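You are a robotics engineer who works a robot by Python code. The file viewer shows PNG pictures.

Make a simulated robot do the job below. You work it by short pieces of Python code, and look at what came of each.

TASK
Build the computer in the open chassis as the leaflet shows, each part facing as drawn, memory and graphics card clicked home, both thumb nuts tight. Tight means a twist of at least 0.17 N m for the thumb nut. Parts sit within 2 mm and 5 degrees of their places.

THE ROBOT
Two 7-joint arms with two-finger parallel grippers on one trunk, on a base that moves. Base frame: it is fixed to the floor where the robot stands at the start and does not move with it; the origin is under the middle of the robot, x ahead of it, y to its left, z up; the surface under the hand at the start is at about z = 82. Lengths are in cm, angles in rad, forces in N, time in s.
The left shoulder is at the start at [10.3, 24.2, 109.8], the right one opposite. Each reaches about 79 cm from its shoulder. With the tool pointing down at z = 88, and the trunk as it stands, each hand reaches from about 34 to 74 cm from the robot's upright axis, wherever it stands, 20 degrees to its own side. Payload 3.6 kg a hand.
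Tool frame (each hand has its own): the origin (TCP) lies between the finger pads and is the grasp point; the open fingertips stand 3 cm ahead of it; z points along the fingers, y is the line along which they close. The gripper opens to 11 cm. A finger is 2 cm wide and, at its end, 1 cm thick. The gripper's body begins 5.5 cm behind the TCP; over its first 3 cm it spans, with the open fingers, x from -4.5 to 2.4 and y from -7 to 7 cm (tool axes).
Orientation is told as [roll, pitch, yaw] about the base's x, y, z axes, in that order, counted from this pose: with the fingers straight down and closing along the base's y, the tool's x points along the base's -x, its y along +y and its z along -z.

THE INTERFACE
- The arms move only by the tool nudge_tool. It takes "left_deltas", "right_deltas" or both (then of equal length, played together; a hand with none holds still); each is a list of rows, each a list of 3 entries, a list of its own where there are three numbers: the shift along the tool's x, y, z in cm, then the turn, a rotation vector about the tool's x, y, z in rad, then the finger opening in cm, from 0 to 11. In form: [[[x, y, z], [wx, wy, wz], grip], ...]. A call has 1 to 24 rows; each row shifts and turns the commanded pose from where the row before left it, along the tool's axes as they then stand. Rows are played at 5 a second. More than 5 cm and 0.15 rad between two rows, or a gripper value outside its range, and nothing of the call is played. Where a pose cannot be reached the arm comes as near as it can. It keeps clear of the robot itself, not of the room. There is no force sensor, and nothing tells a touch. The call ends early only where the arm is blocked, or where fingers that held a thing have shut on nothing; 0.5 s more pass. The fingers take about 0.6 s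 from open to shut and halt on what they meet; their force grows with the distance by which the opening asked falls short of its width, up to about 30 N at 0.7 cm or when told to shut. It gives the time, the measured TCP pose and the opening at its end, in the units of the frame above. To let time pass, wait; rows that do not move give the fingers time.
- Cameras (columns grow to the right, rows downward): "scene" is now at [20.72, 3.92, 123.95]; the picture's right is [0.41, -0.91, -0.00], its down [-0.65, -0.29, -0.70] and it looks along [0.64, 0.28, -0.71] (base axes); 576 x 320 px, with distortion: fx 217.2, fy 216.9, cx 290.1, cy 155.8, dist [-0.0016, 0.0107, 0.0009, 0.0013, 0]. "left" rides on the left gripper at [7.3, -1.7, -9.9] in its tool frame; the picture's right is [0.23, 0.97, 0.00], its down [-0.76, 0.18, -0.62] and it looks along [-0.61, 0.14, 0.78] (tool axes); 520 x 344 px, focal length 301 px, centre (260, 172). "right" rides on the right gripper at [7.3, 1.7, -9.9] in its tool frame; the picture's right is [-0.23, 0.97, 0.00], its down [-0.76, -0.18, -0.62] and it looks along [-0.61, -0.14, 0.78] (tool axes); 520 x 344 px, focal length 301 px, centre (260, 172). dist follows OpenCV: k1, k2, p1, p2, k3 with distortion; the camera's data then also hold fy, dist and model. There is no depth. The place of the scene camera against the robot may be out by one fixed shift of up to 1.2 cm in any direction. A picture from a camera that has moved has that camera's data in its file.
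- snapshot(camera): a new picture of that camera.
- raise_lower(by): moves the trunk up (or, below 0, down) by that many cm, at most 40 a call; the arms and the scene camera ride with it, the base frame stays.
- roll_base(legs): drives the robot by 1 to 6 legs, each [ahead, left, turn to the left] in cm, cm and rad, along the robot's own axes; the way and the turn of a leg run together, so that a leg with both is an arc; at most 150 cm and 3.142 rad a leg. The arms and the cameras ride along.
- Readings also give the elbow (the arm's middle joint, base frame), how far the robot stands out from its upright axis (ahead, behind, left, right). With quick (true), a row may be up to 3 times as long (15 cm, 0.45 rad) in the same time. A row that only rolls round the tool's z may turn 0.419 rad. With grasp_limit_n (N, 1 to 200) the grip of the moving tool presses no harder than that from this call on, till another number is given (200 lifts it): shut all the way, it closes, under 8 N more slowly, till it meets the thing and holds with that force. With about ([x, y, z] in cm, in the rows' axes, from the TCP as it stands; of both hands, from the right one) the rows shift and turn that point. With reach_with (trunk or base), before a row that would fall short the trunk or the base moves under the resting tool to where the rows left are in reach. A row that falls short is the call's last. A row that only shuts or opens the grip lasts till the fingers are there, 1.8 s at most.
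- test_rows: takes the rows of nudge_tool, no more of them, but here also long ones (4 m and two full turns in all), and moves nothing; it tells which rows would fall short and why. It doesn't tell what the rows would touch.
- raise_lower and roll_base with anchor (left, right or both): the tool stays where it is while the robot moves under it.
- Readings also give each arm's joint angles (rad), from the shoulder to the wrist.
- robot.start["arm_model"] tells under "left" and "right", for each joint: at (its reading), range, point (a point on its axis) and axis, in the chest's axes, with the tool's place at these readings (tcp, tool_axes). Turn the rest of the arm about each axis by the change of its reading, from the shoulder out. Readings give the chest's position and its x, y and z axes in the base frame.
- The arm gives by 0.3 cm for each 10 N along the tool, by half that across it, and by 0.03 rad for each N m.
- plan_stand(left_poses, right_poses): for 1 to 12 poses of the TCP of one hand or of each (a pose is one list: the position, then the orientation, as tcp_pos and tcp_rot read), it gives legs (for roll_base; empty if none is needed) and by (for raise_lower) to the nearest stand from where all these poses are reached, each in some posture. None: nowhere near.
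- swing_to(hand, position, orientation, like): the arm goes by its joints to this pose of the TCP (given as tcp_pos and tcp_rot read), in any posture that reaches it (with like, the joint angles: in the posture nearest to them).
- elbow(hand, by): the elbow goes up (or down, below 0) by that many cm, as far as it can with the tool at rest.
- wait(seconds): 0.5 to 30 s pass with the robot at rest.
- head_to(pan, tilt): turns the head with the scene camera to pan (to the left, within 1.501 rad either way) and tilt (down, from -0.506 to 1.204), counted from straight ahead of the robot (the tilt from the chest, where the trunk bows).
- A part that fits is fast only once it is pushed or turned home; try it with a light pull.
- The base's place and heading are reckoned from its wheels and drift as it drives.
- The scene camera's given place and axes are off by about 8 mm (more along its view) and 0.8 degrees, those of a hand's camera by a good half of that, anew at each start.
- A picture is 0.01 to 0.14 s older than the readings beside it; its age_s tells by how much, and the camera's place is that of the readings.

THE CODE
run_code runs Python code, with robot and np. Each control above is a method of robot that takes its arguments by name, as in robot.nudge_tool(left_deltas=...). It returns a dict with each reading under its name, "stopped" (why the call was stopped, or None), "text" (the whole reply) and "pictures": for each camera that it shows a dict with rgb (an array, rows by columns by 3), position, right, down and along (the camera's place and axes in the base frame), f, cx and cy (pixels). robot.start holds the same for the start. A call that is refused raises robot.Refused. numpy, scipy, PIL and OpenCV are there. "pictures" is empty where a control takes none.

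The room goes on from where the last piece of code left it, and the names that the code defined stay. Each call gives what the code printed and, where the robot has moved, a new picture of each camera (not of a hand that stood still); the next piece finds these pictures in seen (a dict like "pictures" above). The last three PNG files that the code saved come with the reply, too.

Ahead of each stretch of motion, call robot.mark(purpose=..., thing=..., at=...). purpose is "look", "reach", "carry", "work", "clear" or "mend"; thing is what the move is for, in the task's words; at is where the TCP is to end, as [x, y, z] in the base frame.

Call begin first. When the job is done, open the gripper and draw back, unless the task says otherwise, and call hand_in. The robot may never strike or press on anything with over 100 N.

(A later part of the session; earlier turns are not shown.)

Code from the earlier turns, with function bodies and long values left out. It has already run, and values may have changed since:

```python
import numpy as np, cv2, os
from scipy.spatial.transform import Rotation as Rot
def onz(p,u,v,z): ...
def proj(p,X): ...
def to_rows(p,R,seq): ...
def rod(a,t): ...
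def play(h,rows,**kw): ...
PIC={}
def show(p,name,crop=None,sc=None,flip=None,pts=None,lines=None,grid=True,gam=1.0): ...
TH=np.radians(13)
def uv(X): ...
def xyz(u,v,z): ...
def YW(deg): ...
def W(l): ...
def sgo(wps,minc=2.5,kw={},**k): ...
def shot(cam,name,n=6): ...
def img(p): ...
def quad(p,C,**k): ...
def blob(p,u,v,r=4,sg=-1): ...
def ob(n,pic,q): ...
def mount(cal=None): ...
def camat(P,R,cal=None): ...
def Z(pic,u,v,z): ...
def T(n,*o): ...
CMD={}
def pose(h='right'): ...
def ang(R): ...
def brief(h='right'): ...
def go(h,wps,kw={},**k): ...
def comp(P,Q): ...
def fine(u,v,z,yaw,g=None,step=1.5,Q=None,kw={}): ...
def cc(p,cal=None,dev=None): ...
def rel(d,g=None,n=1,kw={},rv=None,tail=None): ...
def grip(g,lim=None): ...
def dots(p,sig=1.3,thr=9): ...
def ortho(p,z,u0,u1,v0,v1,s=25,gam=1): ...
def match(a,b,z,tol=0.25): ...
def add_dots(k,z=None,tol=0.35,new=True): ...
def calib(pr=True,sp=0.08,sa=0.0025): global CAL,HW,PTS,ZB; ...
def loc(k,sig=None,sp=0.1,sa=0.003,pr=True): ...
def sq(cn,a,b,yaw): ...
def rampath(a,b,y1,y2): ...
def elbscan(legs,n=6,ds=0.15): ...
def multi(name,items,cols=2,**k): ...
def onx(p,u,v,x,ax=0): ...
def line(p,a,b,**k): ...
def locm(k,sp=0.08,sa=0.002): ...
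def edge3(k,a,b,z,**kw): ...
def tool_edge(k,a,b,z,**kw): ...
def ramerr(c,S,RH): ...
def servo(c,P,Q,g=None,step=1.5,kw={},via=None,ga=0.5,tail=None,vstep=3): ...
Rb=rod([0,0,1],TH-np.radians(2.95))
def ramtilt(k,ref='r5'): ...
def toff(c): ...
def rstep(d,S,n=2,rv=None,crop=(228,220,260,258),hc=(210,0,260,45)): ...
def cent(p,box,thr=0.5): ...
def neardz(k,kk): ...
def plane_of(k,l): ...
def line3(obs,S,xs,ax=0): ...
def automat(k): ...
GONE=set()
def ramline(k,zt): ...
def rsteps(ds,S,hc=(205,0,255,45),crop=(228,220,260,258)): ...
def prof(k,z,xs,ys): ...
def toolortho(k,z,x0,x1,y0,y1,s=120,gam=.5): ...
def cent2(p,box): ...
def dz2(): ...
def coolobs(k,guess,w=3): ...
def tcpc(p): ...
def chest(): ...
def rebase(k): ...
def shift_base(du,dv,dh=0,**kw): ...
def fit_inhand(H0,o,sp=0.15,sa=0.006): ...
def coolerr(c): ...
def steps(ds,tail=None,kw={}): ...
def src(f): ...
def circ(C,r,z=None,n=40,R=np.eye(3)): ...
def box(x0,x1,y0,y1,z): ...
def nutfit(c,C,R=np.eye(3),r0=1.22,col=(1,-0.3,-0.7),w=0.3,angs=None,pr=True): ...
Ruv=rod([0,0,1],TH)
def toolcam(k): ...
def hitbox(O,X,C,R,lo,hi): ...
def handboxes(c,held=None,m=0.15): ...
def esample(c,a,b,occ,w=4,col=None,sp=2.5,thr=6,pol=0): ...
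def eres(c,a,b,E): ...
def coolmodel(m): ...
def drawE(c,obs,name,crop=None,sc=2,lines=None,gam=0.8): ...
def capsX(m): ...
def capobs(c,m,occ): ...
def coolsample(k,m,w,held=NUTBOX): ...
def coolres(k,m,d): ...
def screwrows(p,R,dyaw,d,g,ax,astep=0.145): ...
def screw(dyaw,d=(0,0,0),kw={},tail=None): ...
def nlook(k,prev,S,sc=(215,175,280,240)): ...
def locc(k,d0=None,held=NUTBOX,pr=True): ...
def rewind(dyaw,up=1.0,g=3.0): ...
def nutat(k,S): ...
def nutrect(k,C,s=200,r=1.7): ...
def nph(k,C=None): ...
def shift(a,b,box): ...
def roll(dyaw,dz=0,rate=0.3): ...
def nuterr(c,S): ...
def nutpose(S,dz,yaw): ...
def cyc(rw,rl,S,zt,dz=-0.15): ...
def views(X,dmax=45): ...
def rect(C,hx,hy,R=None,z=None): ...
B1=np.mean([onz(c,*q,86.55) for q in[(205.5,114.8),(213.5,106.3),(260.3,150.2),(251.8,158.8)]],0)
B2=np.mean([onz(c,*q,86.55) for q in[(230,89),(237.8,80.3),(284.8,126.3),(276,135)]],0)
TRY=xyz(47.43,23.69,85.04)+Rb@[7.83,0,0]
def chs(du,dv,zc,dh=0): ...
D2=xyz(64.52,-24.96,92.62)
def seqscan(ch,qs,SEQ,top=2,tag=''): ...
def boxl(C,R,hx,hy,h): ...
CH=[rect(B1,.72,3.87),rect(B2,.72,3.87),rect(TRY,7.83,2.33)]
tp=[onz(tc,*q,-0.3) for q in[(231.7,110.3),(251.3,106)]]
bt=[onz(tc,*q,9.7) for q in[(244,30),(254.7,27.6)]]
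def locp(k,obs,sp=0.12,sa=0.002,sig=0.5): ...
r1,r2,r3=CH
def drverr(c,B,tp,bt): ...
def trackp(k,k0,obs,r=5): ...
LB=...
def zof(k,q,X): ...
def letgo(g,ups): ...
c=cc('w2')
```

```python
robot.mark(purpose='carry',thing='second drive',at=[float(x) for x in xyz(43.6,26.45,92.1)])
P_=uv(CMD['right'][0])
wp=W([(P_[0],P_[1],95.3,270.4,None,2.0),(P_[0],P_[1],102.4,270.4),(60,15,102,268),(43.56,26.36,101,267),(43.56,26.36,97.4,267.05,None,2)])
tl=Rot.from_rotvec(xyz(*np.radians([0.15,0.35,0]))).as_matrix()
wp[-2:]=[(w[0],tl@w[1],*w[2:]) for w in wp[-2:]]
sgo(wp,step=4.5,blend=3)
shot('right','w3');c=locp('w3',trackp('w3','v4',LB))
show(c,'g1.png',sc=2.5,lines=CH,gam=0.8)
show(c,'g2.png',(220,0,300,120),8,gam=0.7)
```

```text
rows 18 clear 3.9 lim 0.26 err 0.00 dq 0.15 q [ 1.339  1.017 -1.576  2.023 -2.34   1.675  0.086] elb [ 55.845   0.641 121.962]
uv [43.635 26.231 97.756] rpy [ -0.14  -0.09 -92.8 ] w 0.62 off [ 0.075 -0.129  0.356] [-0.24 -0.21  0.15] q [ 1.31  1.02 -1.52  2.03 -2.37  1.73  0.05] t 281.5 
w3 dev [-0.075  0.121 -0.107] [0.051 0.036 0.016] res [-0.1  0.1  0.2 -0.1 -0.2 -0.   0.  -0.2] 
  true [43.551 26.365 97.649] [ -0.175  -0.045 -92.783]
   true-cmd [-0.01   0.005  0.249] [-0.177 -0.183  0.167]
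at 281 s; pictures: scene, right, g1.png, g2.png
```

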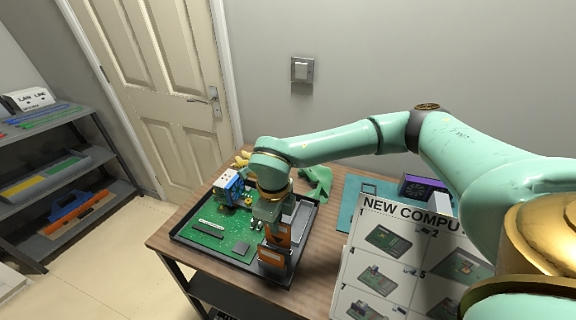

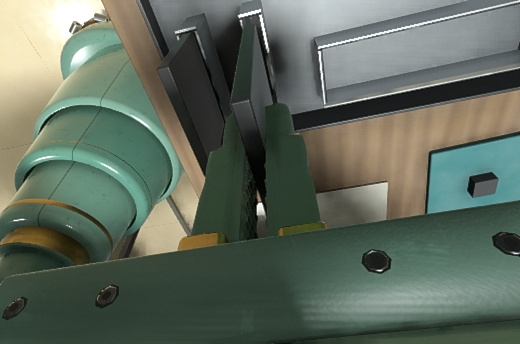

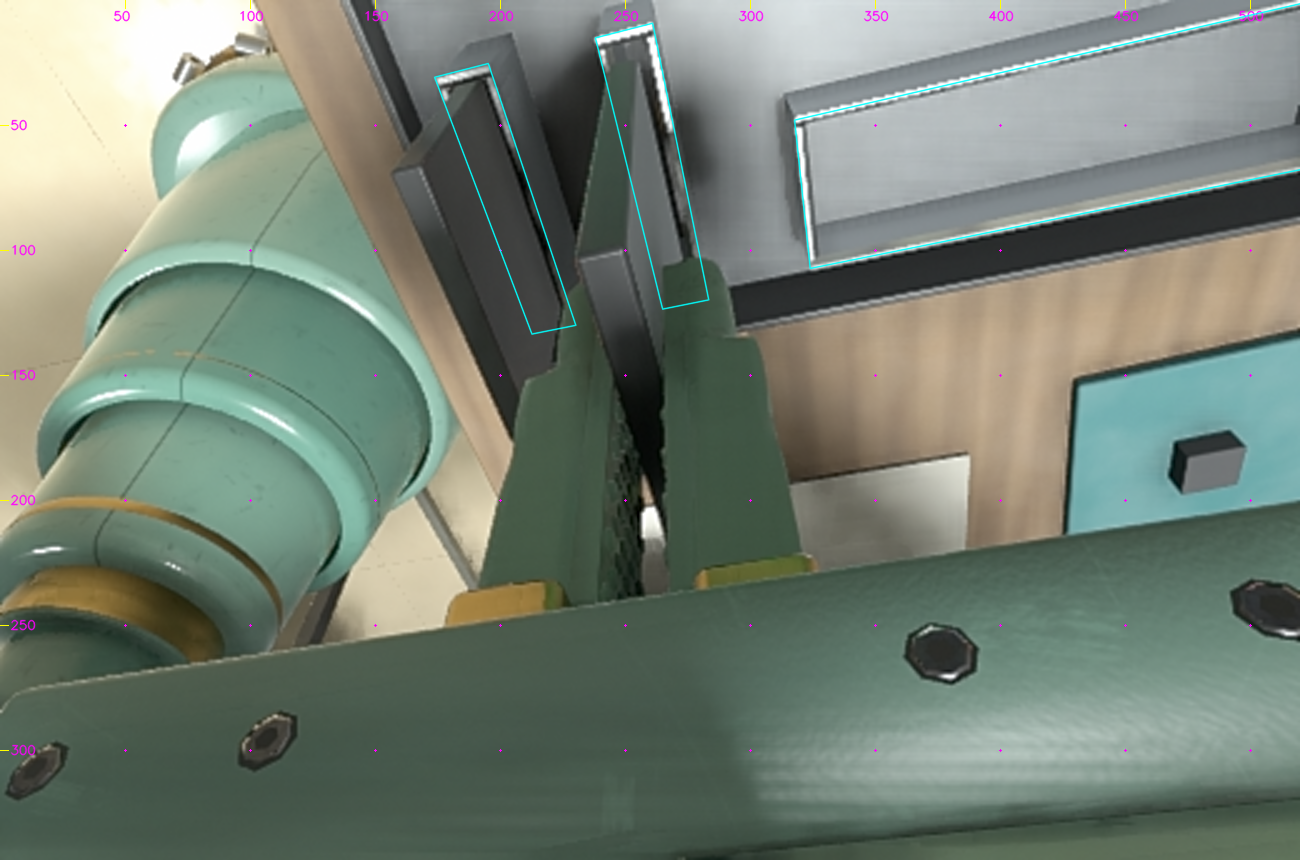

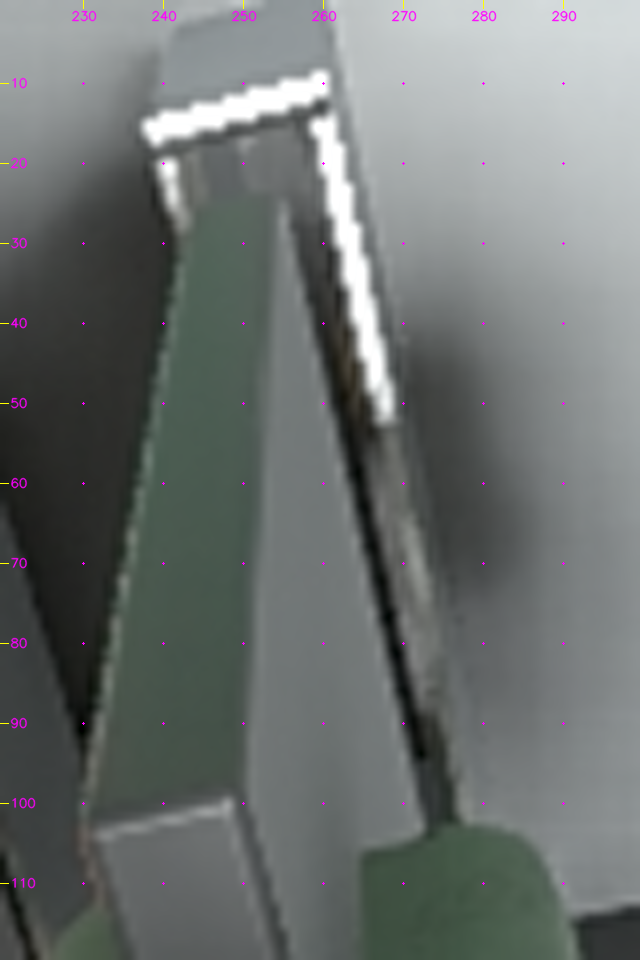

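```python
tc=toolcam('w3')
tp=[onz(tc,*q,-0.3) for q in[(229.9,104.3),(249.7,99.6)]];bt=[onz(tc,*q,9.7) for q in[(243.4,25.6),(254.4,23.2)]];print(np.round(tp,3),np.round(bt,3))
drverr(c,B1,tp,bt)
b=c['Pt']+c['Qt']@np.mean(bt,0);e=uv(b-B1-Rb@[-0.04,3.45,0]);print(e);assert np.abs(e[:2]).max()<0.3
steps([(-e[0],-e[1],-0.6),(-e[0],-e[1],-1.3),(-e[0],-e[1],-2.0),(-e[0],-e[1],-2.7)])
shot('right','w4');c=locp('w4',trackp('w4','v4',LB));drverr(c,B1,tp,bt)
show(c,'g1.png',(140,0,400,180),4,lines=CH,gam=0.8)
```

```text
[[ 2.877 -0.381 -0.3  ]
 [ 2.891  0.29  -0.3  ]] [[ 2.999 -0.344  9.7  ]
 [ 2.979  0.312  9.7  ]]
  front-bottom err [-0.063 -0.027  1.397] lean deg [ 0.006 -0.556]
[-0.022  0.025  1.397]
uv [43.573 26.262 94.825] rpy [  0.06   0.03 -92.78] w 0.62 off [-0.009 -0.073  0.125] [-0.13 -0.41  0.17] q [ 1.25  1.   -1.53  2.   -2.4   1.66  0.08] t 282.6 
w4 dev [-0.054  0.074 -0.004] [ 0.011  0.014 -0.019] res [-0.  -0.   0.1 -0.1 -0.3 -0.   0.1  0.2] 
  true [43.515 26.339 94.82 ] [  0.047   0.035 -92.801]
   true-cmd [-0.066 -0.     0.12 ] [-0.096 -0.404  0.149]
  front-bottom err [-0.059 -0.041 -1.428] lean deg [-0.216 -0.637]
at 283 s; pictures: scene, right, g1.png
```

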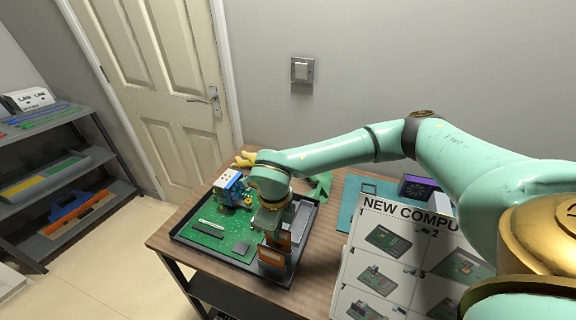

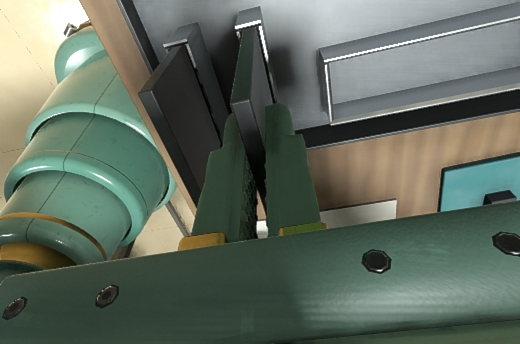

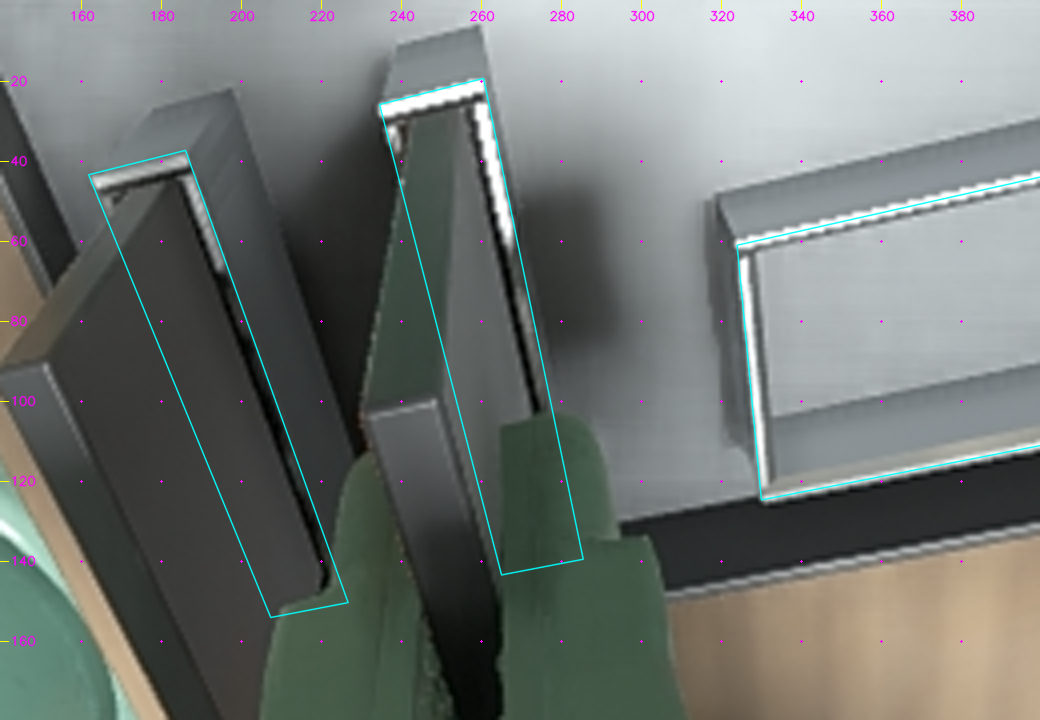

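```python
rel((0.02,0.05,-2.9),n=5,rv=(-0.35,0.1,0))
shot('right','w5');c=locp('w5',trackp('w5','v4',LB[:6]));drverr(c,B1,tp,bt);print(shift('w4','w5',(226,92,254,112)))
show(c,'g1.png',(140,0,400,180),4,lines=CH,gam=0.8)
PS=np.mean([PTS[f'psu{i}'] for i in range(4)],0);print(uv(PS))
elbscan([[(43.6,26.4,98,267),(62,14,99,225),(68,-16.8,98,176),(68,-16.8,89.5,176)],[(68,-16.8,95,176),(66,12,95.5,176),(55.25,23.29,95,177),(55.25,23.29,89.4,177)]],n=3)
```

```text
uv [43.728 26.403 92.218] rpy [ -0.09  -0.35 -92.83] w 0.62 off [0.126 0.017 0.418] [-0.15 -0.34  0.12] q [ 1.19  0.98 -1.54  1.94 -2.42  1.6   0.08] t 283.9 
w5 dev [-0.117  0.027 -0.112] [0.013 0.04  0.02 ] res [ 0.1  0.1 -0.2 -0.2] 
  true [43.6   26.433 92.105] [ -0.129  -0.341 -92.813]
   true-cmd [-0.004  0.048  0.305] [-0.118 -0.31   0.138]
  front-bottom err [-0.008 -0.006 -4.162] lean deg [-0.041 -0.26 ]
(array([0.025, 0.011]), np.float64(0.16))
[ 67.974 -16.718  90.702]
 -2.3 | C1.2 M0.35 E0.0 D0.07 | C3.8 M0.54 E0.0 D0.07 [ 1.01  1.11 -1.35  1.67 -2.32  1.49  1.29]
 -1.1 | C2.0 M0.40 E0.0 D0.08 | C4.3 M0.55 E0.0 D0.07 [ 1.11  1.11 -1.47  1.67 -2.27  1.44  1.32]
  0.0 | C2.8 M0.45 E0.0 D0.08 | C4.7 M0.48 E0.0 D0.08 [ 1.21  1.11 -1.6   1.67 -2.22  1.38  1.36]
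  1.1 | C3.5 M0.42 E0.0 D0.09 | C5.1 M0.42 E0.0 D0.09 [ 1.3   1.11 -1.73  1.67 -2.16  1.33  1.39]
  2.3 | C4.3 M0.36 E0.0 D0.10 | C5.5 M0.36 E0.0 D0.10 [ 1.4   1.1  -1.86  1.67 -2.11  1.27  1.42]
at 284 s; pictures: scene, right, g1.png
```

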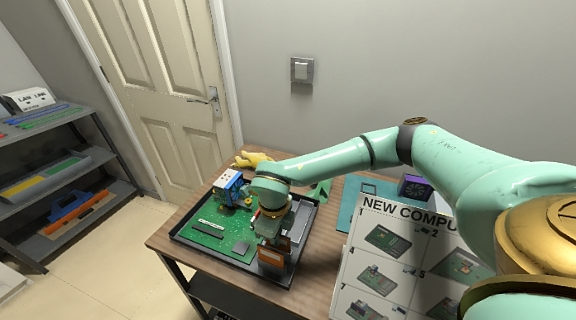

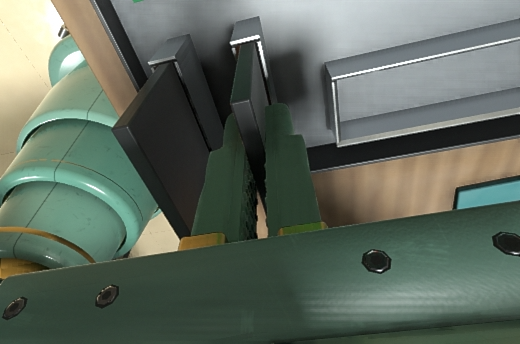

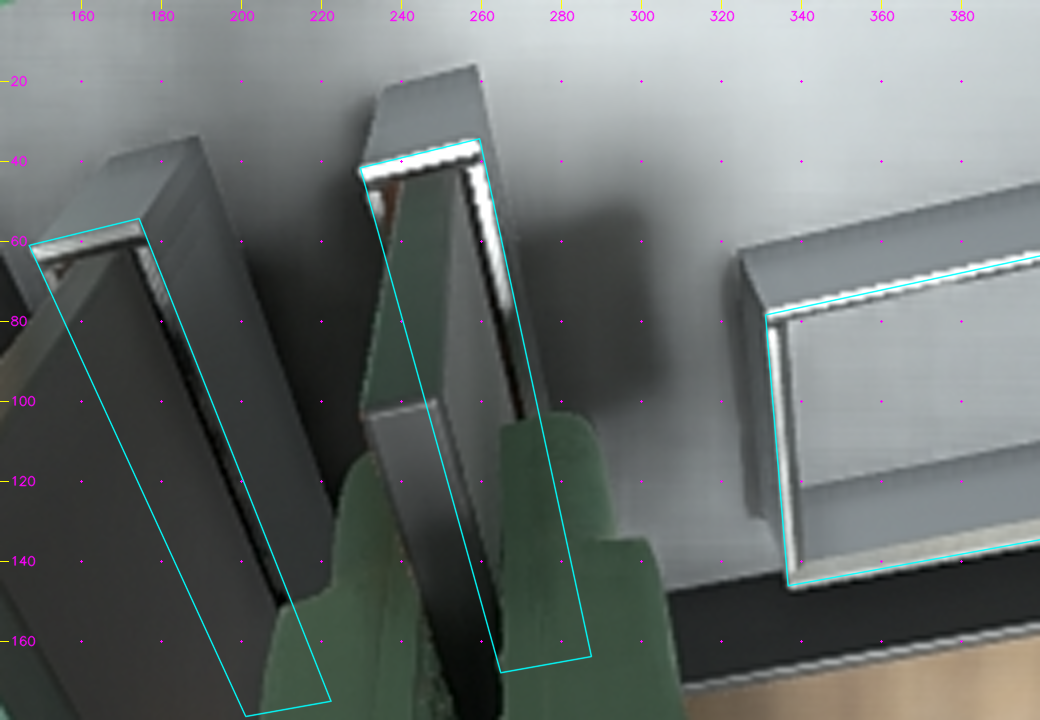

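```python
robot.mark(purpose='clear',thing='second drive',at=[float(x) for x in xyz(43.6,26.4,97)])
letgo(2.0,[2.2,5.2])
shot('right','w6');c=locp('w6',trackp('w6','v4',LB))
show(c,'g1.png',(130,0,400,200),4,lines=CH+[rect(B,.35,3.5,z=92.42) for B in(B1,B2)],gam=0.8)
robot.mark(purpose='reach',thing='power supply',at=[float(x) for x in xyz(68,-16.75,90)])
sgo(W([(46,25.5,100.5,263,2.6),(62,14,102,225,5),(68,-16.8,100,176,6.2),(68,-16.8,94.8,176,6.2,2.4)]),step=4.5,blend=3)
shot('right','p1');c=cc('p1')
PL_=[np.array([PTS[f'psu{i}'] for i in(0,1,2,3,0)]),np.array([PTS[f'lab{i}'] for i in(0,1,2,3,0)])]
print([uv(PTS[f'lab{i}']) for i in range(4)],[uv(PTS[f'psu{i}']) for i in range(4)])
show(c,'g2.png',sc=2.5,lines=PL_)
```

```text
uv [43.765 26.348 97.175] rpy [ -0.06  -0.26 -92.71] w 2.01 off [ 0.164 -0.037  0.175] [-0.06 -0.38  0.25] q [ 1.29  1.02 -1.51  2.02 -2.37  1.72  0.05] t 285.2 
w6 dev [-0.036  0.102 -0.134] [ 0.026  0.011 -0.029] res [ 0.3 -0.1 -0.1 -0.2 -0.3  0.2] 
  true [43.726 26.457 97.041] [ -0.072  -0.235 -92.735]
   true-cmd [0.121 0.078 0.041] [-0.012 -0.367  0.217]
rows 15 clear 7.0 lim 0.48 err 0.00 dq 0.11 q [ 1.39   2.028 -1.926  1.561 -1.744  1.157  0.307] elb [ 45.844 -27.075 129.334]
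uv [ 67.962 -16.802  94.897] rpy [  0.23   0.13 176.1 ] w 6.27 off [-0.038 -0.002  0.097] [-0.24 -0.11  0.1 ] q [ 1.42  2.03 -1.94  1.56 -1.77  1.17  0.31] t 289.1 
[array([ 61.33 , -14.617,  90.839]), array([ 66.31 , -14.951,  90.859]), array([ 66.072, -18.209,  90.831]), array([ 61.112, -17.865,  90.851])] [array([ 60.618, -14.184,  90.701]), array([ 75.606, -15.246,  90.699]), array([ 75.318, -19.241,  90.705]), array([ 60.356, -18.201,  90.705])]
at 289 s; pictures: scene, right, g1.png, g2.png
```

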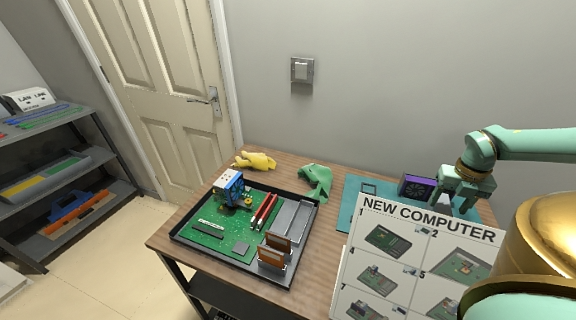

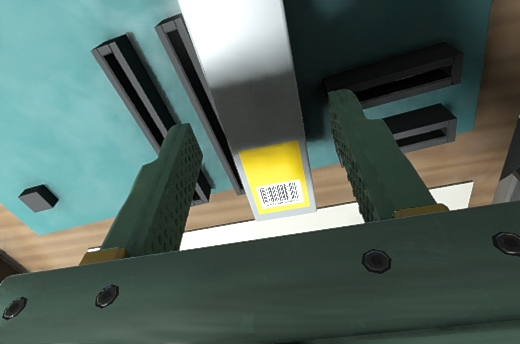

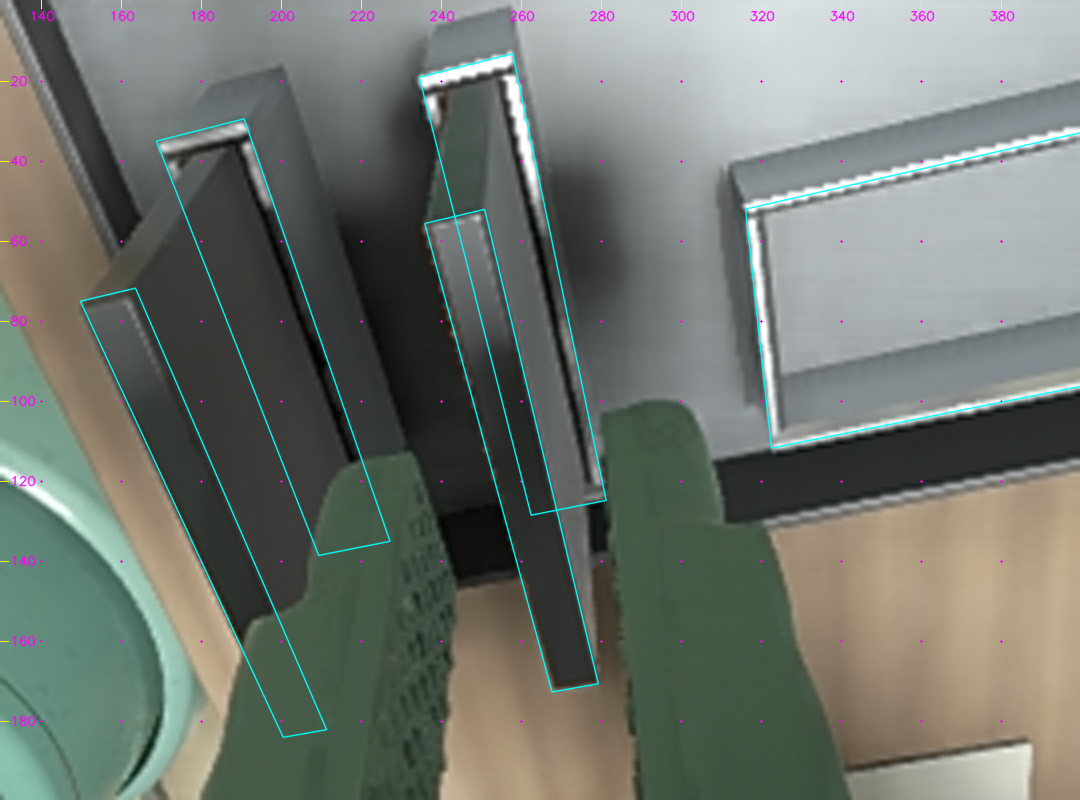

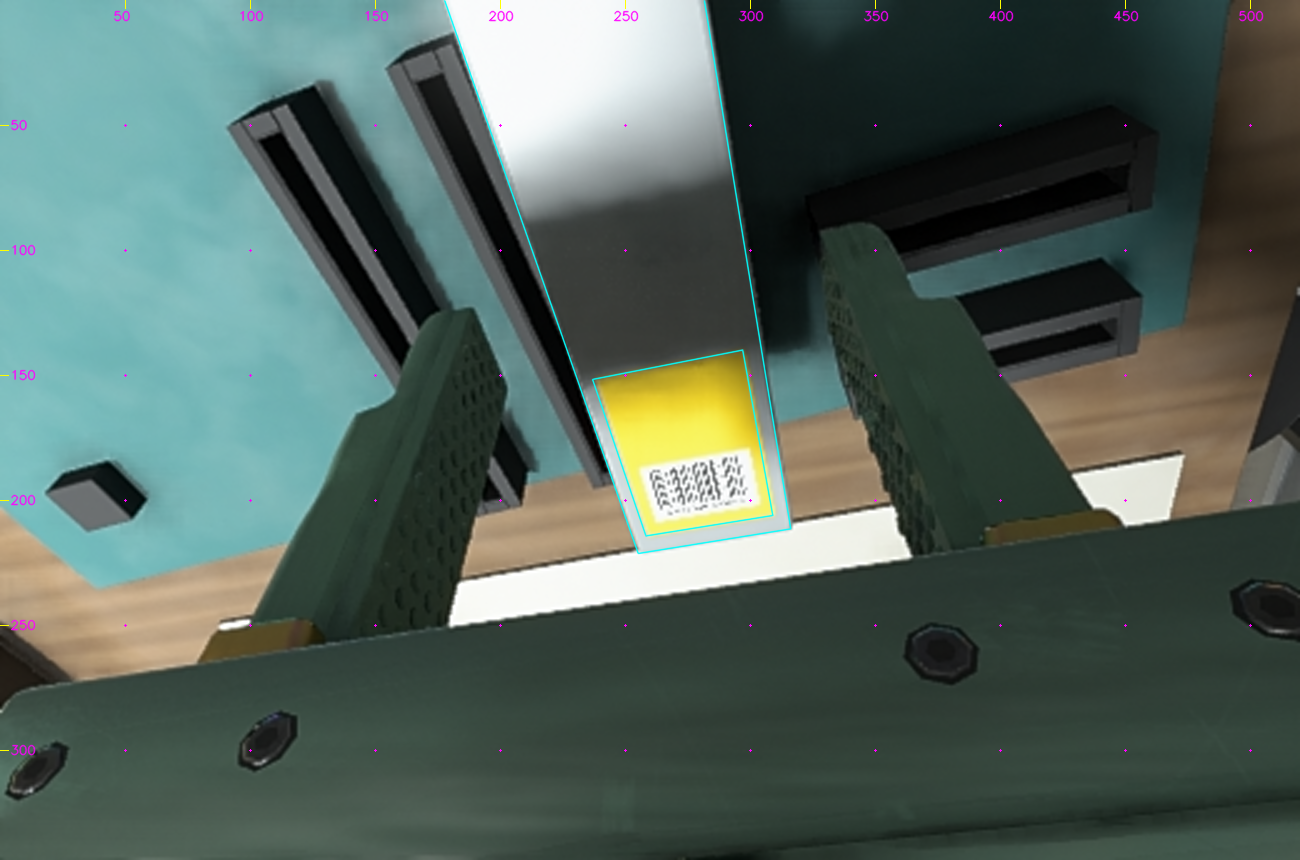

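```python
c=automat('p1')
servo(c,xyz(67.97,-16.72,90.2),YW(176),g=5.2,step=1.6)
shot('right','p2');c=cc('p2')
LP=[(onz(cc('p1'),*q,z),q) for q,z in[((238,151.5),90.85),((297,140),90.85),((92,51),84.0),((155,27),84.0),((20,197),83.73),((50,207),83.73),((463,53),85.0)]]
c=locp('p2',trackp('p2','p1',LP[:2]+LP[4:6]));print(c['Qt'].T@(PS-c['Pt']))
show(c,'g2.png',sc=2.5,lines=PL_)
```

```text
p1 4 dev [0.035 0.039 0.023] [ 0.024 -0.017 -0.027] res [ 0.  -0.1 -0.2  0.   0.2 -0.1 -0.2  0.1] 
  true [ 68.001 -16.756  94.92 ] [  0.206   0.146 176.071]
uv [ 68.054 -16.925  90.389] rpy [ -0.19  -0.18 175.89] w 5.19 off [ 0.085 -0.162  0.308] [ 0.1   0.1  -0.07] q [ 1.48  1.95 -2.13  1.47 -1.67  1.02  0.32] t 290.3 
p2 dev [ 0.075 -0.059 -0.1  ] [0.085 0.02  0.184] res [-0.   0.3 -0.  -3.7  0.1  0.7] 
  true [ 68.123 -16.962  90.288] [ -0.274  -0.205 176.075]
   true-cmd [ 0.165 -0.19   0.208] [0.174 0.128 0.11 ]
[-0.167 -0.235 -0.412]
at 290 s; pictures: scene, right, g2.png
```

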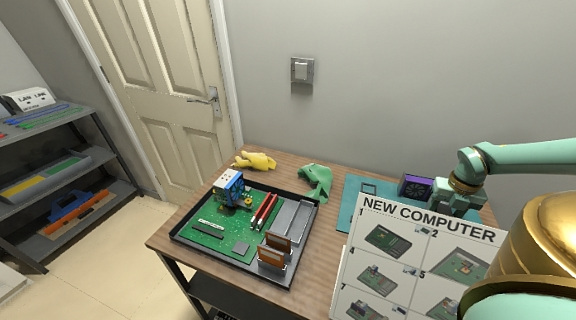

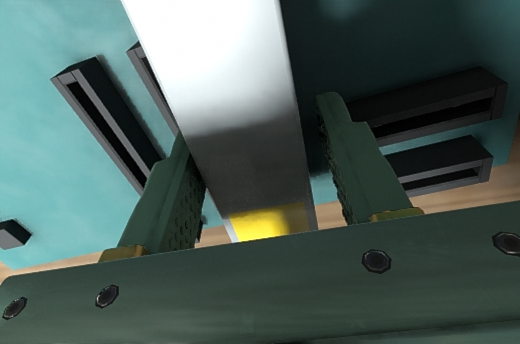

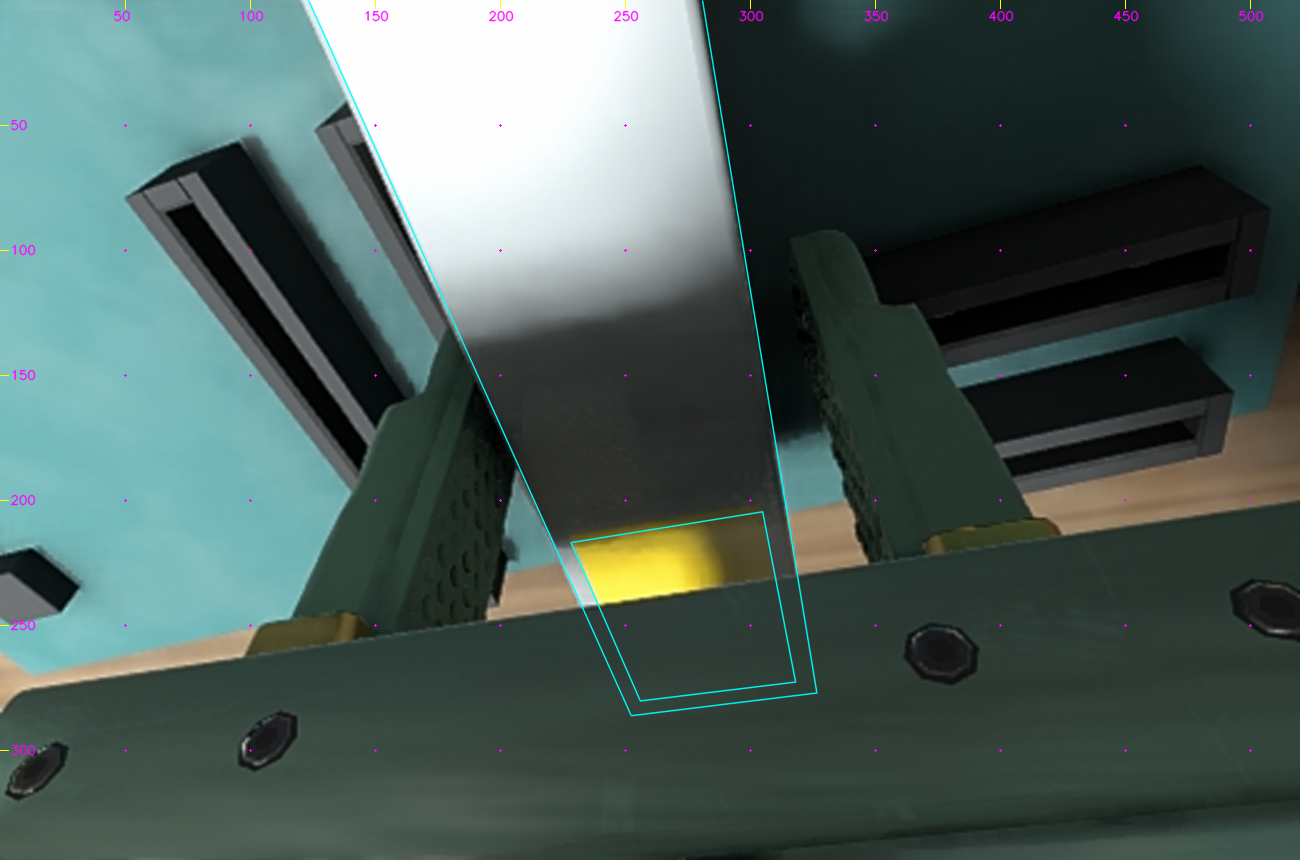

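```python
rel((-0.1,0.24,0),g=4.8,tail=0)
shot('right','p3');c=cc('p3')
T('h1',('p1',92,51),('p2',50.5,79));T('h2',('p1',155,27),('p2',126.5,52));T('h3',('p1',463,53),('p2',508,83));T('h4',('p1',456.5,118.5),('p2',493,157))
show(c,'g2.png',sc=2.5,lines=PL_,gam=0.6)
```

```text
uv [ 68.156 -16.745  90.361] rpy [  0.05  -0.1  175.99] w 4.04 off [ 0.287 -0.221  0.281] [-0.15  0.04  0.02] q [ 1.48  1.94 -2.12  1.48 -1.68  1.02  0.34] t 291.0 
h1 [72.36  -6.916 84.573] [[-0.6, -0.7], [0.8, 0.8]]
h2 [ 72.431 -11.446  84.605] [[-0.3, -0.4], [0.5, 0.5]]
h3 [ 65.166 -29.607  84.288] [[0.2, -0.2], [-0.3, 0.3]]
h4 [ 60.331 -29.542  84.482] [[0.1, -0.0], [-0.1, 0.0]]
at 291 s; pictures: scene, right, g2.png
```

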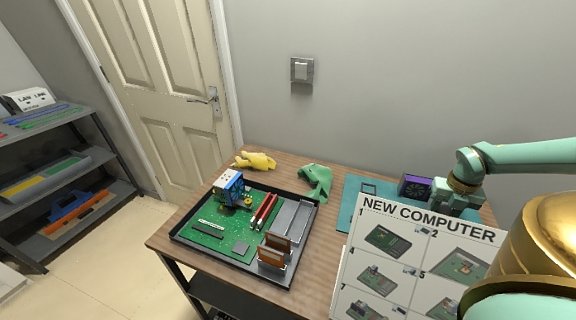

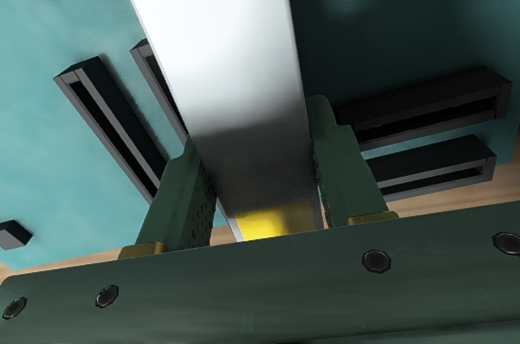

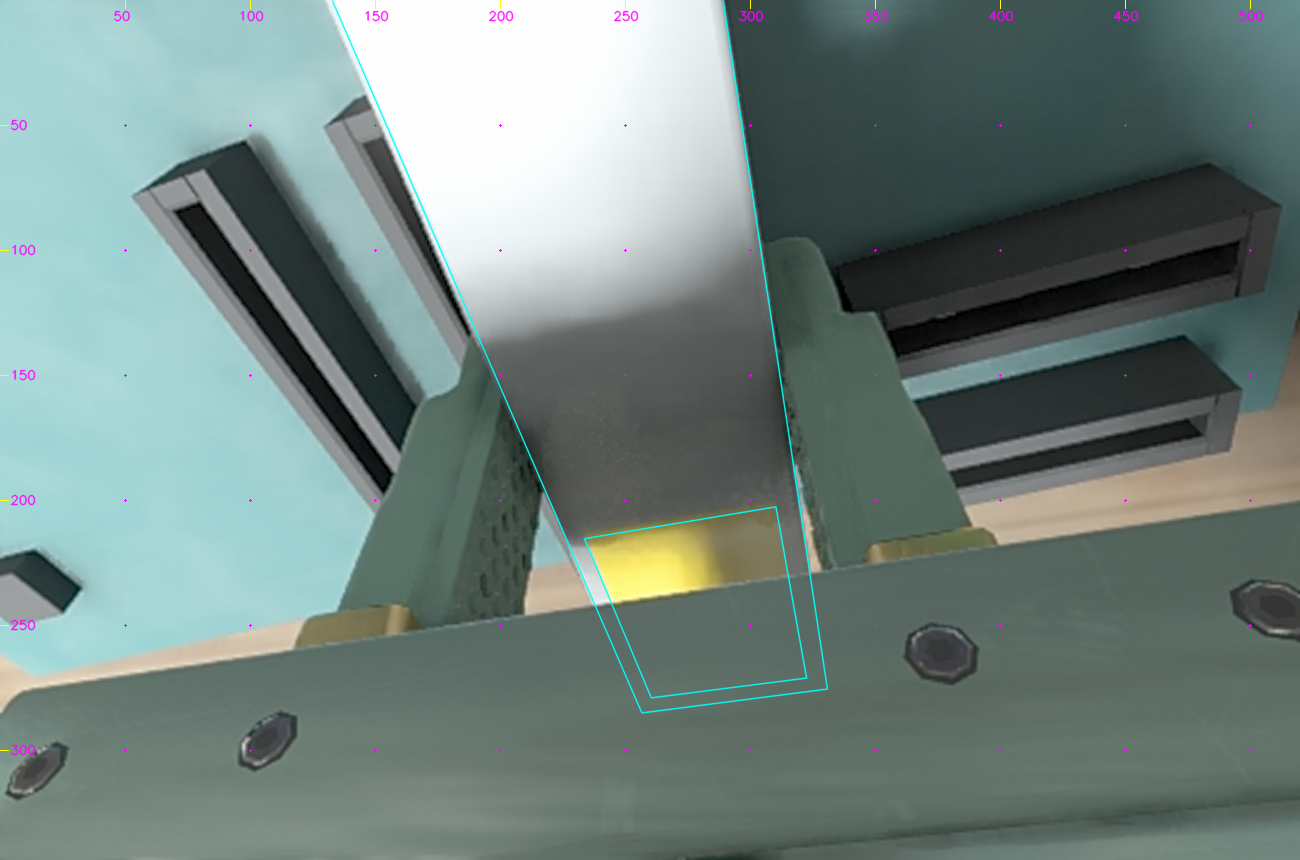

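```python
LP=[(onz(cc('p1'),*q,z),q) for q,z in[((92,51),84.55),((155,27),84.55),((463,53),84.55),((456.5,118.5),84.55),((238,151.5),90.85),((50,207),83.73)]]
c=locp('p3',trackp('p3','p1',LP,r=7))
RP=rod([0,0,1],TH+np.radians(-4.02))
PH=(c['Qt'].T@(PS-c['Pt']),c['Qt'].T@RP);print(PH[0],np.degrees(Rot.from_matrix(PH[1]@np.diag([1,-1,-1])).as_rotvec()))
def psuobs(k):
    tc=toolcam(k);z=PH[0][2];out=[]
    for y in(-2.05,2.03):
        E=esample(tc,np.array([5.5,y,z]),np.array([1.8,y,z]),[],w=6);X=np.array([onz(tc,*e[1:],z) for e in E]);f=np.polyfit(X[:,0],X[:,1],1);out+=[np.polyval(f,5),np.polyval(f,2)]
    E=esample(tc,np.array([-1.9,-1.4,z-.15]),np.array([-1.9,1.4,z-.15]),[],w=6,col=(.5,.5,-1),thr=3);out.append(np.median([onz(tc,*e[1:],z-.15)[0] for e in E]))
    print(k,np.round(out,3));return np.array(out)
o3=psuobs('p3')
GONE.add('psu') if isinstance(GONE,set) else GONE.append('psu')
robot.mark(purpose='carry',thing='power supply',at=[float(x) for x in xyz(55.4,23.28,90.1)])
P_=uv(CMD['right'][0])
sgo(W([(P_[0]+.1,P_[1]-.1,92,176,None,1.5),(P_[0]+.1,P_[1]-.1,96.3,176,None,2.5),(66,10,97,176),(55.4,23.28,97,177.05),(55.4,23.28,93.9,177.05,None,1.5)]),step=3.5,blend=3)
shot('right','p4');c=loc('p4');toff(c);o4=psuobs('p4');print(o4-o3)
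def psuerr(c):
    C=c['Pt']+c['Qt']@PH[0];R=c['Qt']@PH[1];b=C-R[:,2]*8.08
    print('  bottom err',Rb.T@(b-TRY),'rot',np.degrees(Rot.from_matrix(Rb.T@R).as_rotvec()));return C,R
C_,R_=psuerr(c)
show(c,'g1.png',sc=2.5,lines=CH+boxl(C_,R_,7.5,2,8.08))
shot('scene','sp4');show(PIC['sp4'],'g2.png',(260,160,340,260),8)
```

```text
p3 dev [-0.022  0.012 -0.084] [0.061 0.119 0.199] res [ 0.1  0.4  0.5  0.6  0.3 -0.1 -0.  -0.2 -1.1 -1.5 -0.5  0.3] 
  true [ 68.103 -16.717  90.278] [ -0.006  -0.223 176.188]
   true-cmd [ 0.244 -0.181  0.198] [-0.094  0.152  0.223]
[-0.13   0.01  -0.424] [-0.006  0.223  0.207]
p3 [-2.058 -2.053  1.984  2.01  -1.783]
rows 17 clear 6.1 lim 0.51 err 0.00 dq 0.10 q [ 1.367  1.165 -1.678  1.754 -2.178  1.463  1.339] elb [ 56.295  -3.858 122.927]
uv [55.305 23.197 94.143] rpy [ -0.01   0.13 177.12] w 4.04 off [-0.095 -0.083  0.243] [ 0.   -0.13  0.07] q [ 1.38  1.18 -1.69  1.77 -2.18  1.46  1.34] t 295.6 
p4 matched 21 of 21
  dev [-0.019  0.023  0.013] [-0.006  0.085  0.001] rms px 0.1
  true [55.263 23.219 94.156] [  0.001   0.049 177.117]
   true-cmd [-0.133 -0.068  0.256] [-0.001 -0.049  0.067]
p4 [-2.029 -2.029  1.984  2.013 -1.759]
[0.029 0.024 0.    0.003 0.024]
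  bottom err [-0.074 -0.078  1.46 ] rot [-0.007 -0.273 -0.141]
at 296 s; pictures: scene, right, g1.png, g2.png
```

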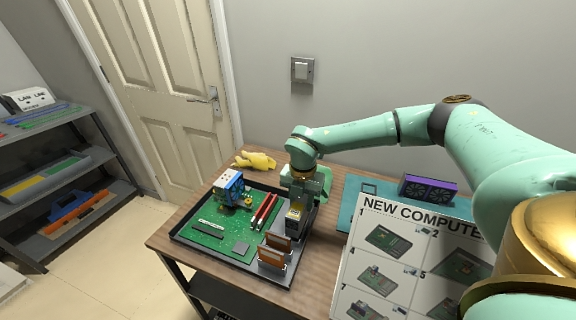

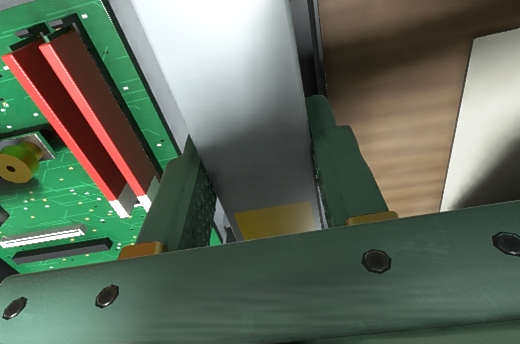

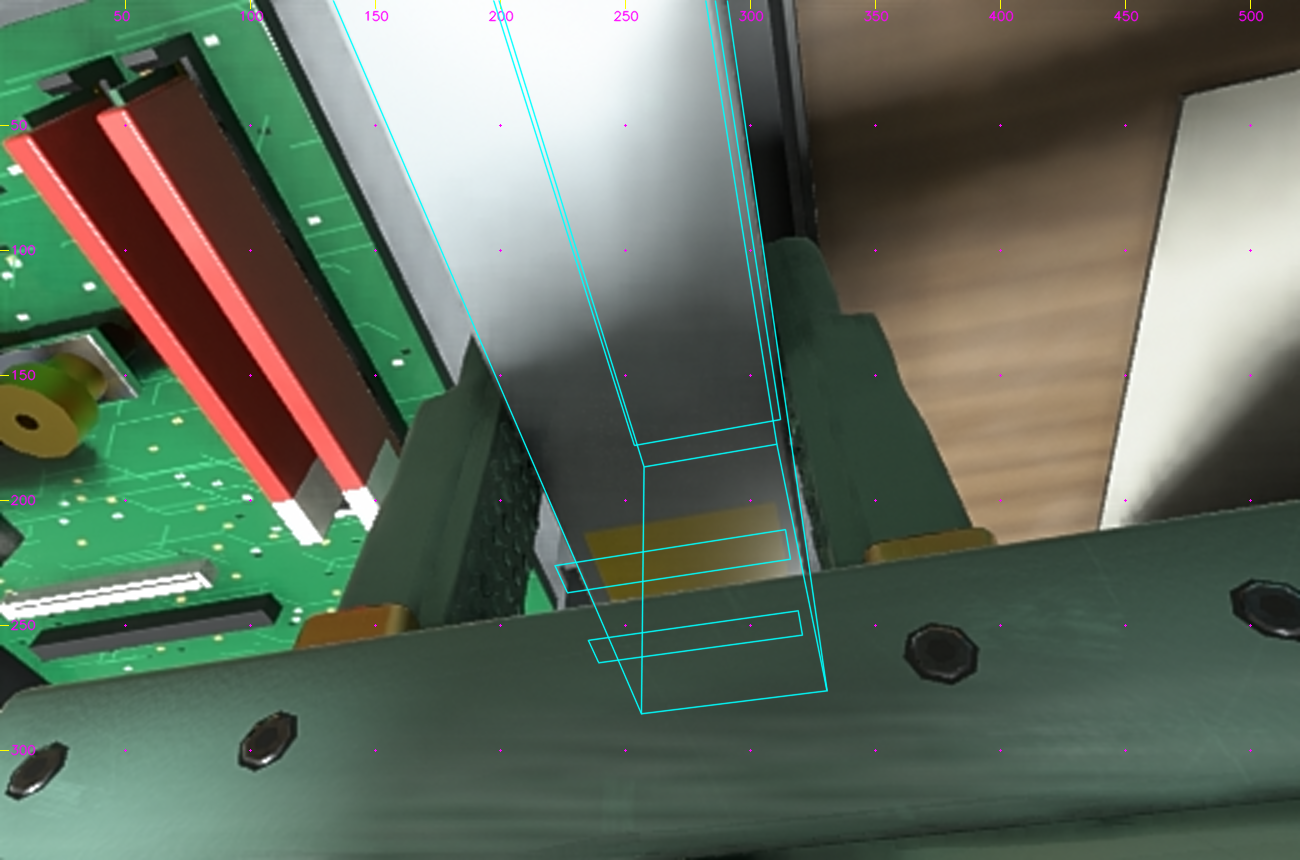

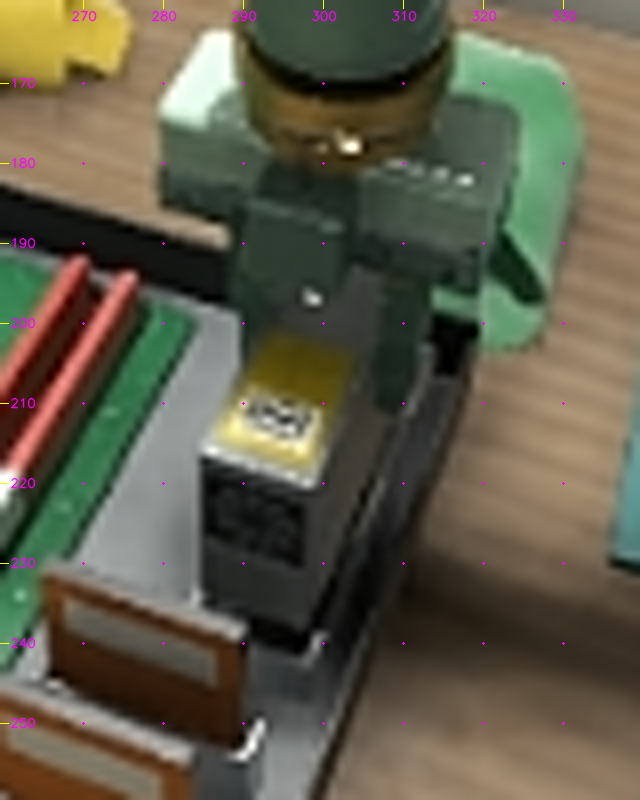

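```python
steps([(0.06,0.1,-0.6),(0.06,0.1,-1.2),(0.06,0.1,-1.8),(0.06,0.1,-2.4)])
shot('right','p5');c=loc('p5');toff(c);o5=psuobs('p5');C_,R_=psuerr(c)
shot('scene','sp5');show(PIC['sp5'],'g2.png',(260,160,340,260),8)
```

```text
uv [55.15  23.388 92.226] rpy [ -0.05   0.76 177.16] w 4.08 off [-0.31   0.008  0.726] [ 0.01 -0.76  0.11] q [ 1.34  1.15 -1.69  1.73 -2.19  1.42  1.36] t 296.8 
p5 matched 13 of 13
  dev [ 0.035 -0.04   0.088] [ 0.05  -0.038 -0.022] rms px 0.12
  true [55.195 23.361 92.313] [ -0.104   0.795 177.135]
   true-cmd [-0.263 -0.032  0.813] [ 0.104 -0.795  0.085]
p5 [-2.046 -2.033  2.029  2.023 -1.763]
  bottom err [-0.05   0.075 -0.383] rot [ 0.1   -1.018 -0.122]
at 297 s; pictures: scene, right, g2.png
```

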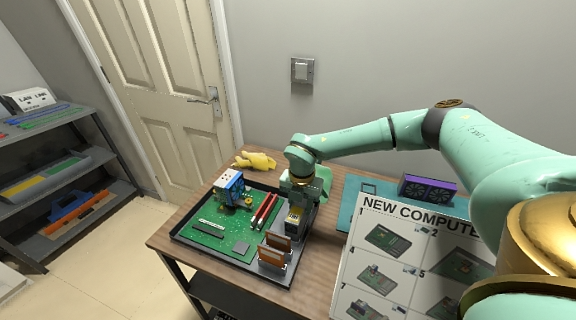

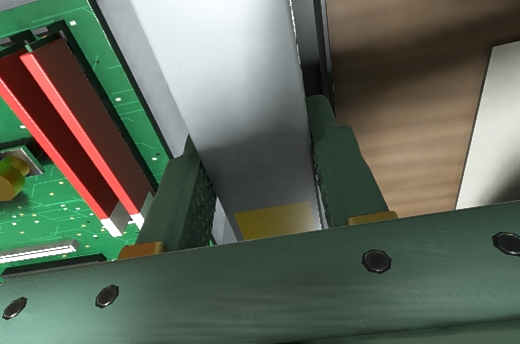

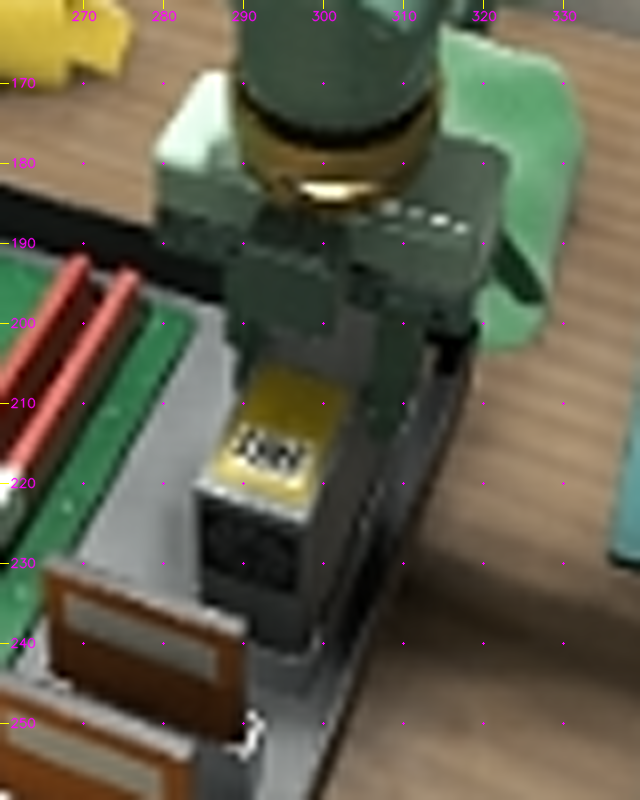

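```python
print(views(r3[0]));print(views(r3[3]))
def around(k,X,r=14,sc=12):
    q=proj(cc(k),X)[0];return (k,(q[0]-r,q[1]-r,q[0]+r,q[1]+r),sc)
multi('g1.png',[around(k,r3[0]) for k in('k1','n2','n4','m1')]+[around(k,r3[3]) for k in('m1','w3','w6','c2')]+[around(k,r3[1]) for k in('w5','v1')]+[around(k,r3[2]) for k in('w5','v1')],cols=4,lines=[r3])
```

```text
[('k1', 234, 23, 28, 'L', [65, 19, 113]), ('n2', 231, 13, 22, 'L', [66, 21, 107]), ('n4', 243, 10, 22, 'L', [67, 23, 108]), ('u3', 27, 142, 27, 'L', [48, 39, 103])]
[('m1', 325, 34, 35, 'L', [52, 22, 119])]
Traceback (most recent call last):
  File "code192", line 4, in <module>
    multi('g1.png',[around(k,r3[0]) for k in('k1','n2','n4','m1')]+[around(k,r3[3]) for k in('m1','w3','w6','c2')]+[around(k,r3[1]) for k in('w5','v1')]+[around(k,r3[2]) for k in('w5','v1')],cols=4,lines=[r3])
    ~~~~~^^^^^^^^^^^^^^^^^^^^^^^^^^^^^^^^^^^^^^^^^^^^^^^^^^^^^^^^^^^^^^^^^^^^^^^^^^^^^^^^^^^^^^^^^^^^^^^^^^^^^^^^^^^^^^^^^^^^^^^^^^^^^^^^^^^^^^^^^^^^^^^^^^^^^^^^^^^^^^^^^^^^^^^^^^^^^^^^^^^^^^^^^^^^^^^^^^^^^^^^
  File "code57", line 3, in multi
    ims=[show(cc(p) if isinstance(p,str) else p,None,cr,sc,**k) for p,cr,sc in items]
         ~~~~^^^^^^^^^^^^^^^^^^^^^^^^^^^^^^^^^^^^^^^^^^^^^^^^^^
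  File "code9", line 10, in show
    o=cv2.resize(np.ascontiguousarray(im[y0:y1,x0:x1]),None,fx=sc,fy=sc,interpolation=cv2.INTER_CUBIC)
cv2.error: OpenCV(4.12.0) /io/opencv/modules/imgproc/src/resize.cpp:4208: error: (-215:Assertion failed) !ssize.empty() in function 'resize'
at 297 s; pictures: none, as the robot has not moved
```

```python
multi('g1.png',[around(k,r3[0]) for k in('k1','n2','n4','m1','u3')]+[around(k,r3[3]) for k in('m1',)]+[around(k,r3[1]) for k in('w5','v1','k1')]+[around(k,r3[2]) for k in('w5','v1','k1')],cols=4,lines=[r3])
multi('g2.png',[('w3',(440,0,520,90),8),('w5',(440,20,520,140),7)],lines=[r3])
```

```text
at 297 s; pictures: g1.png, g2.png
```

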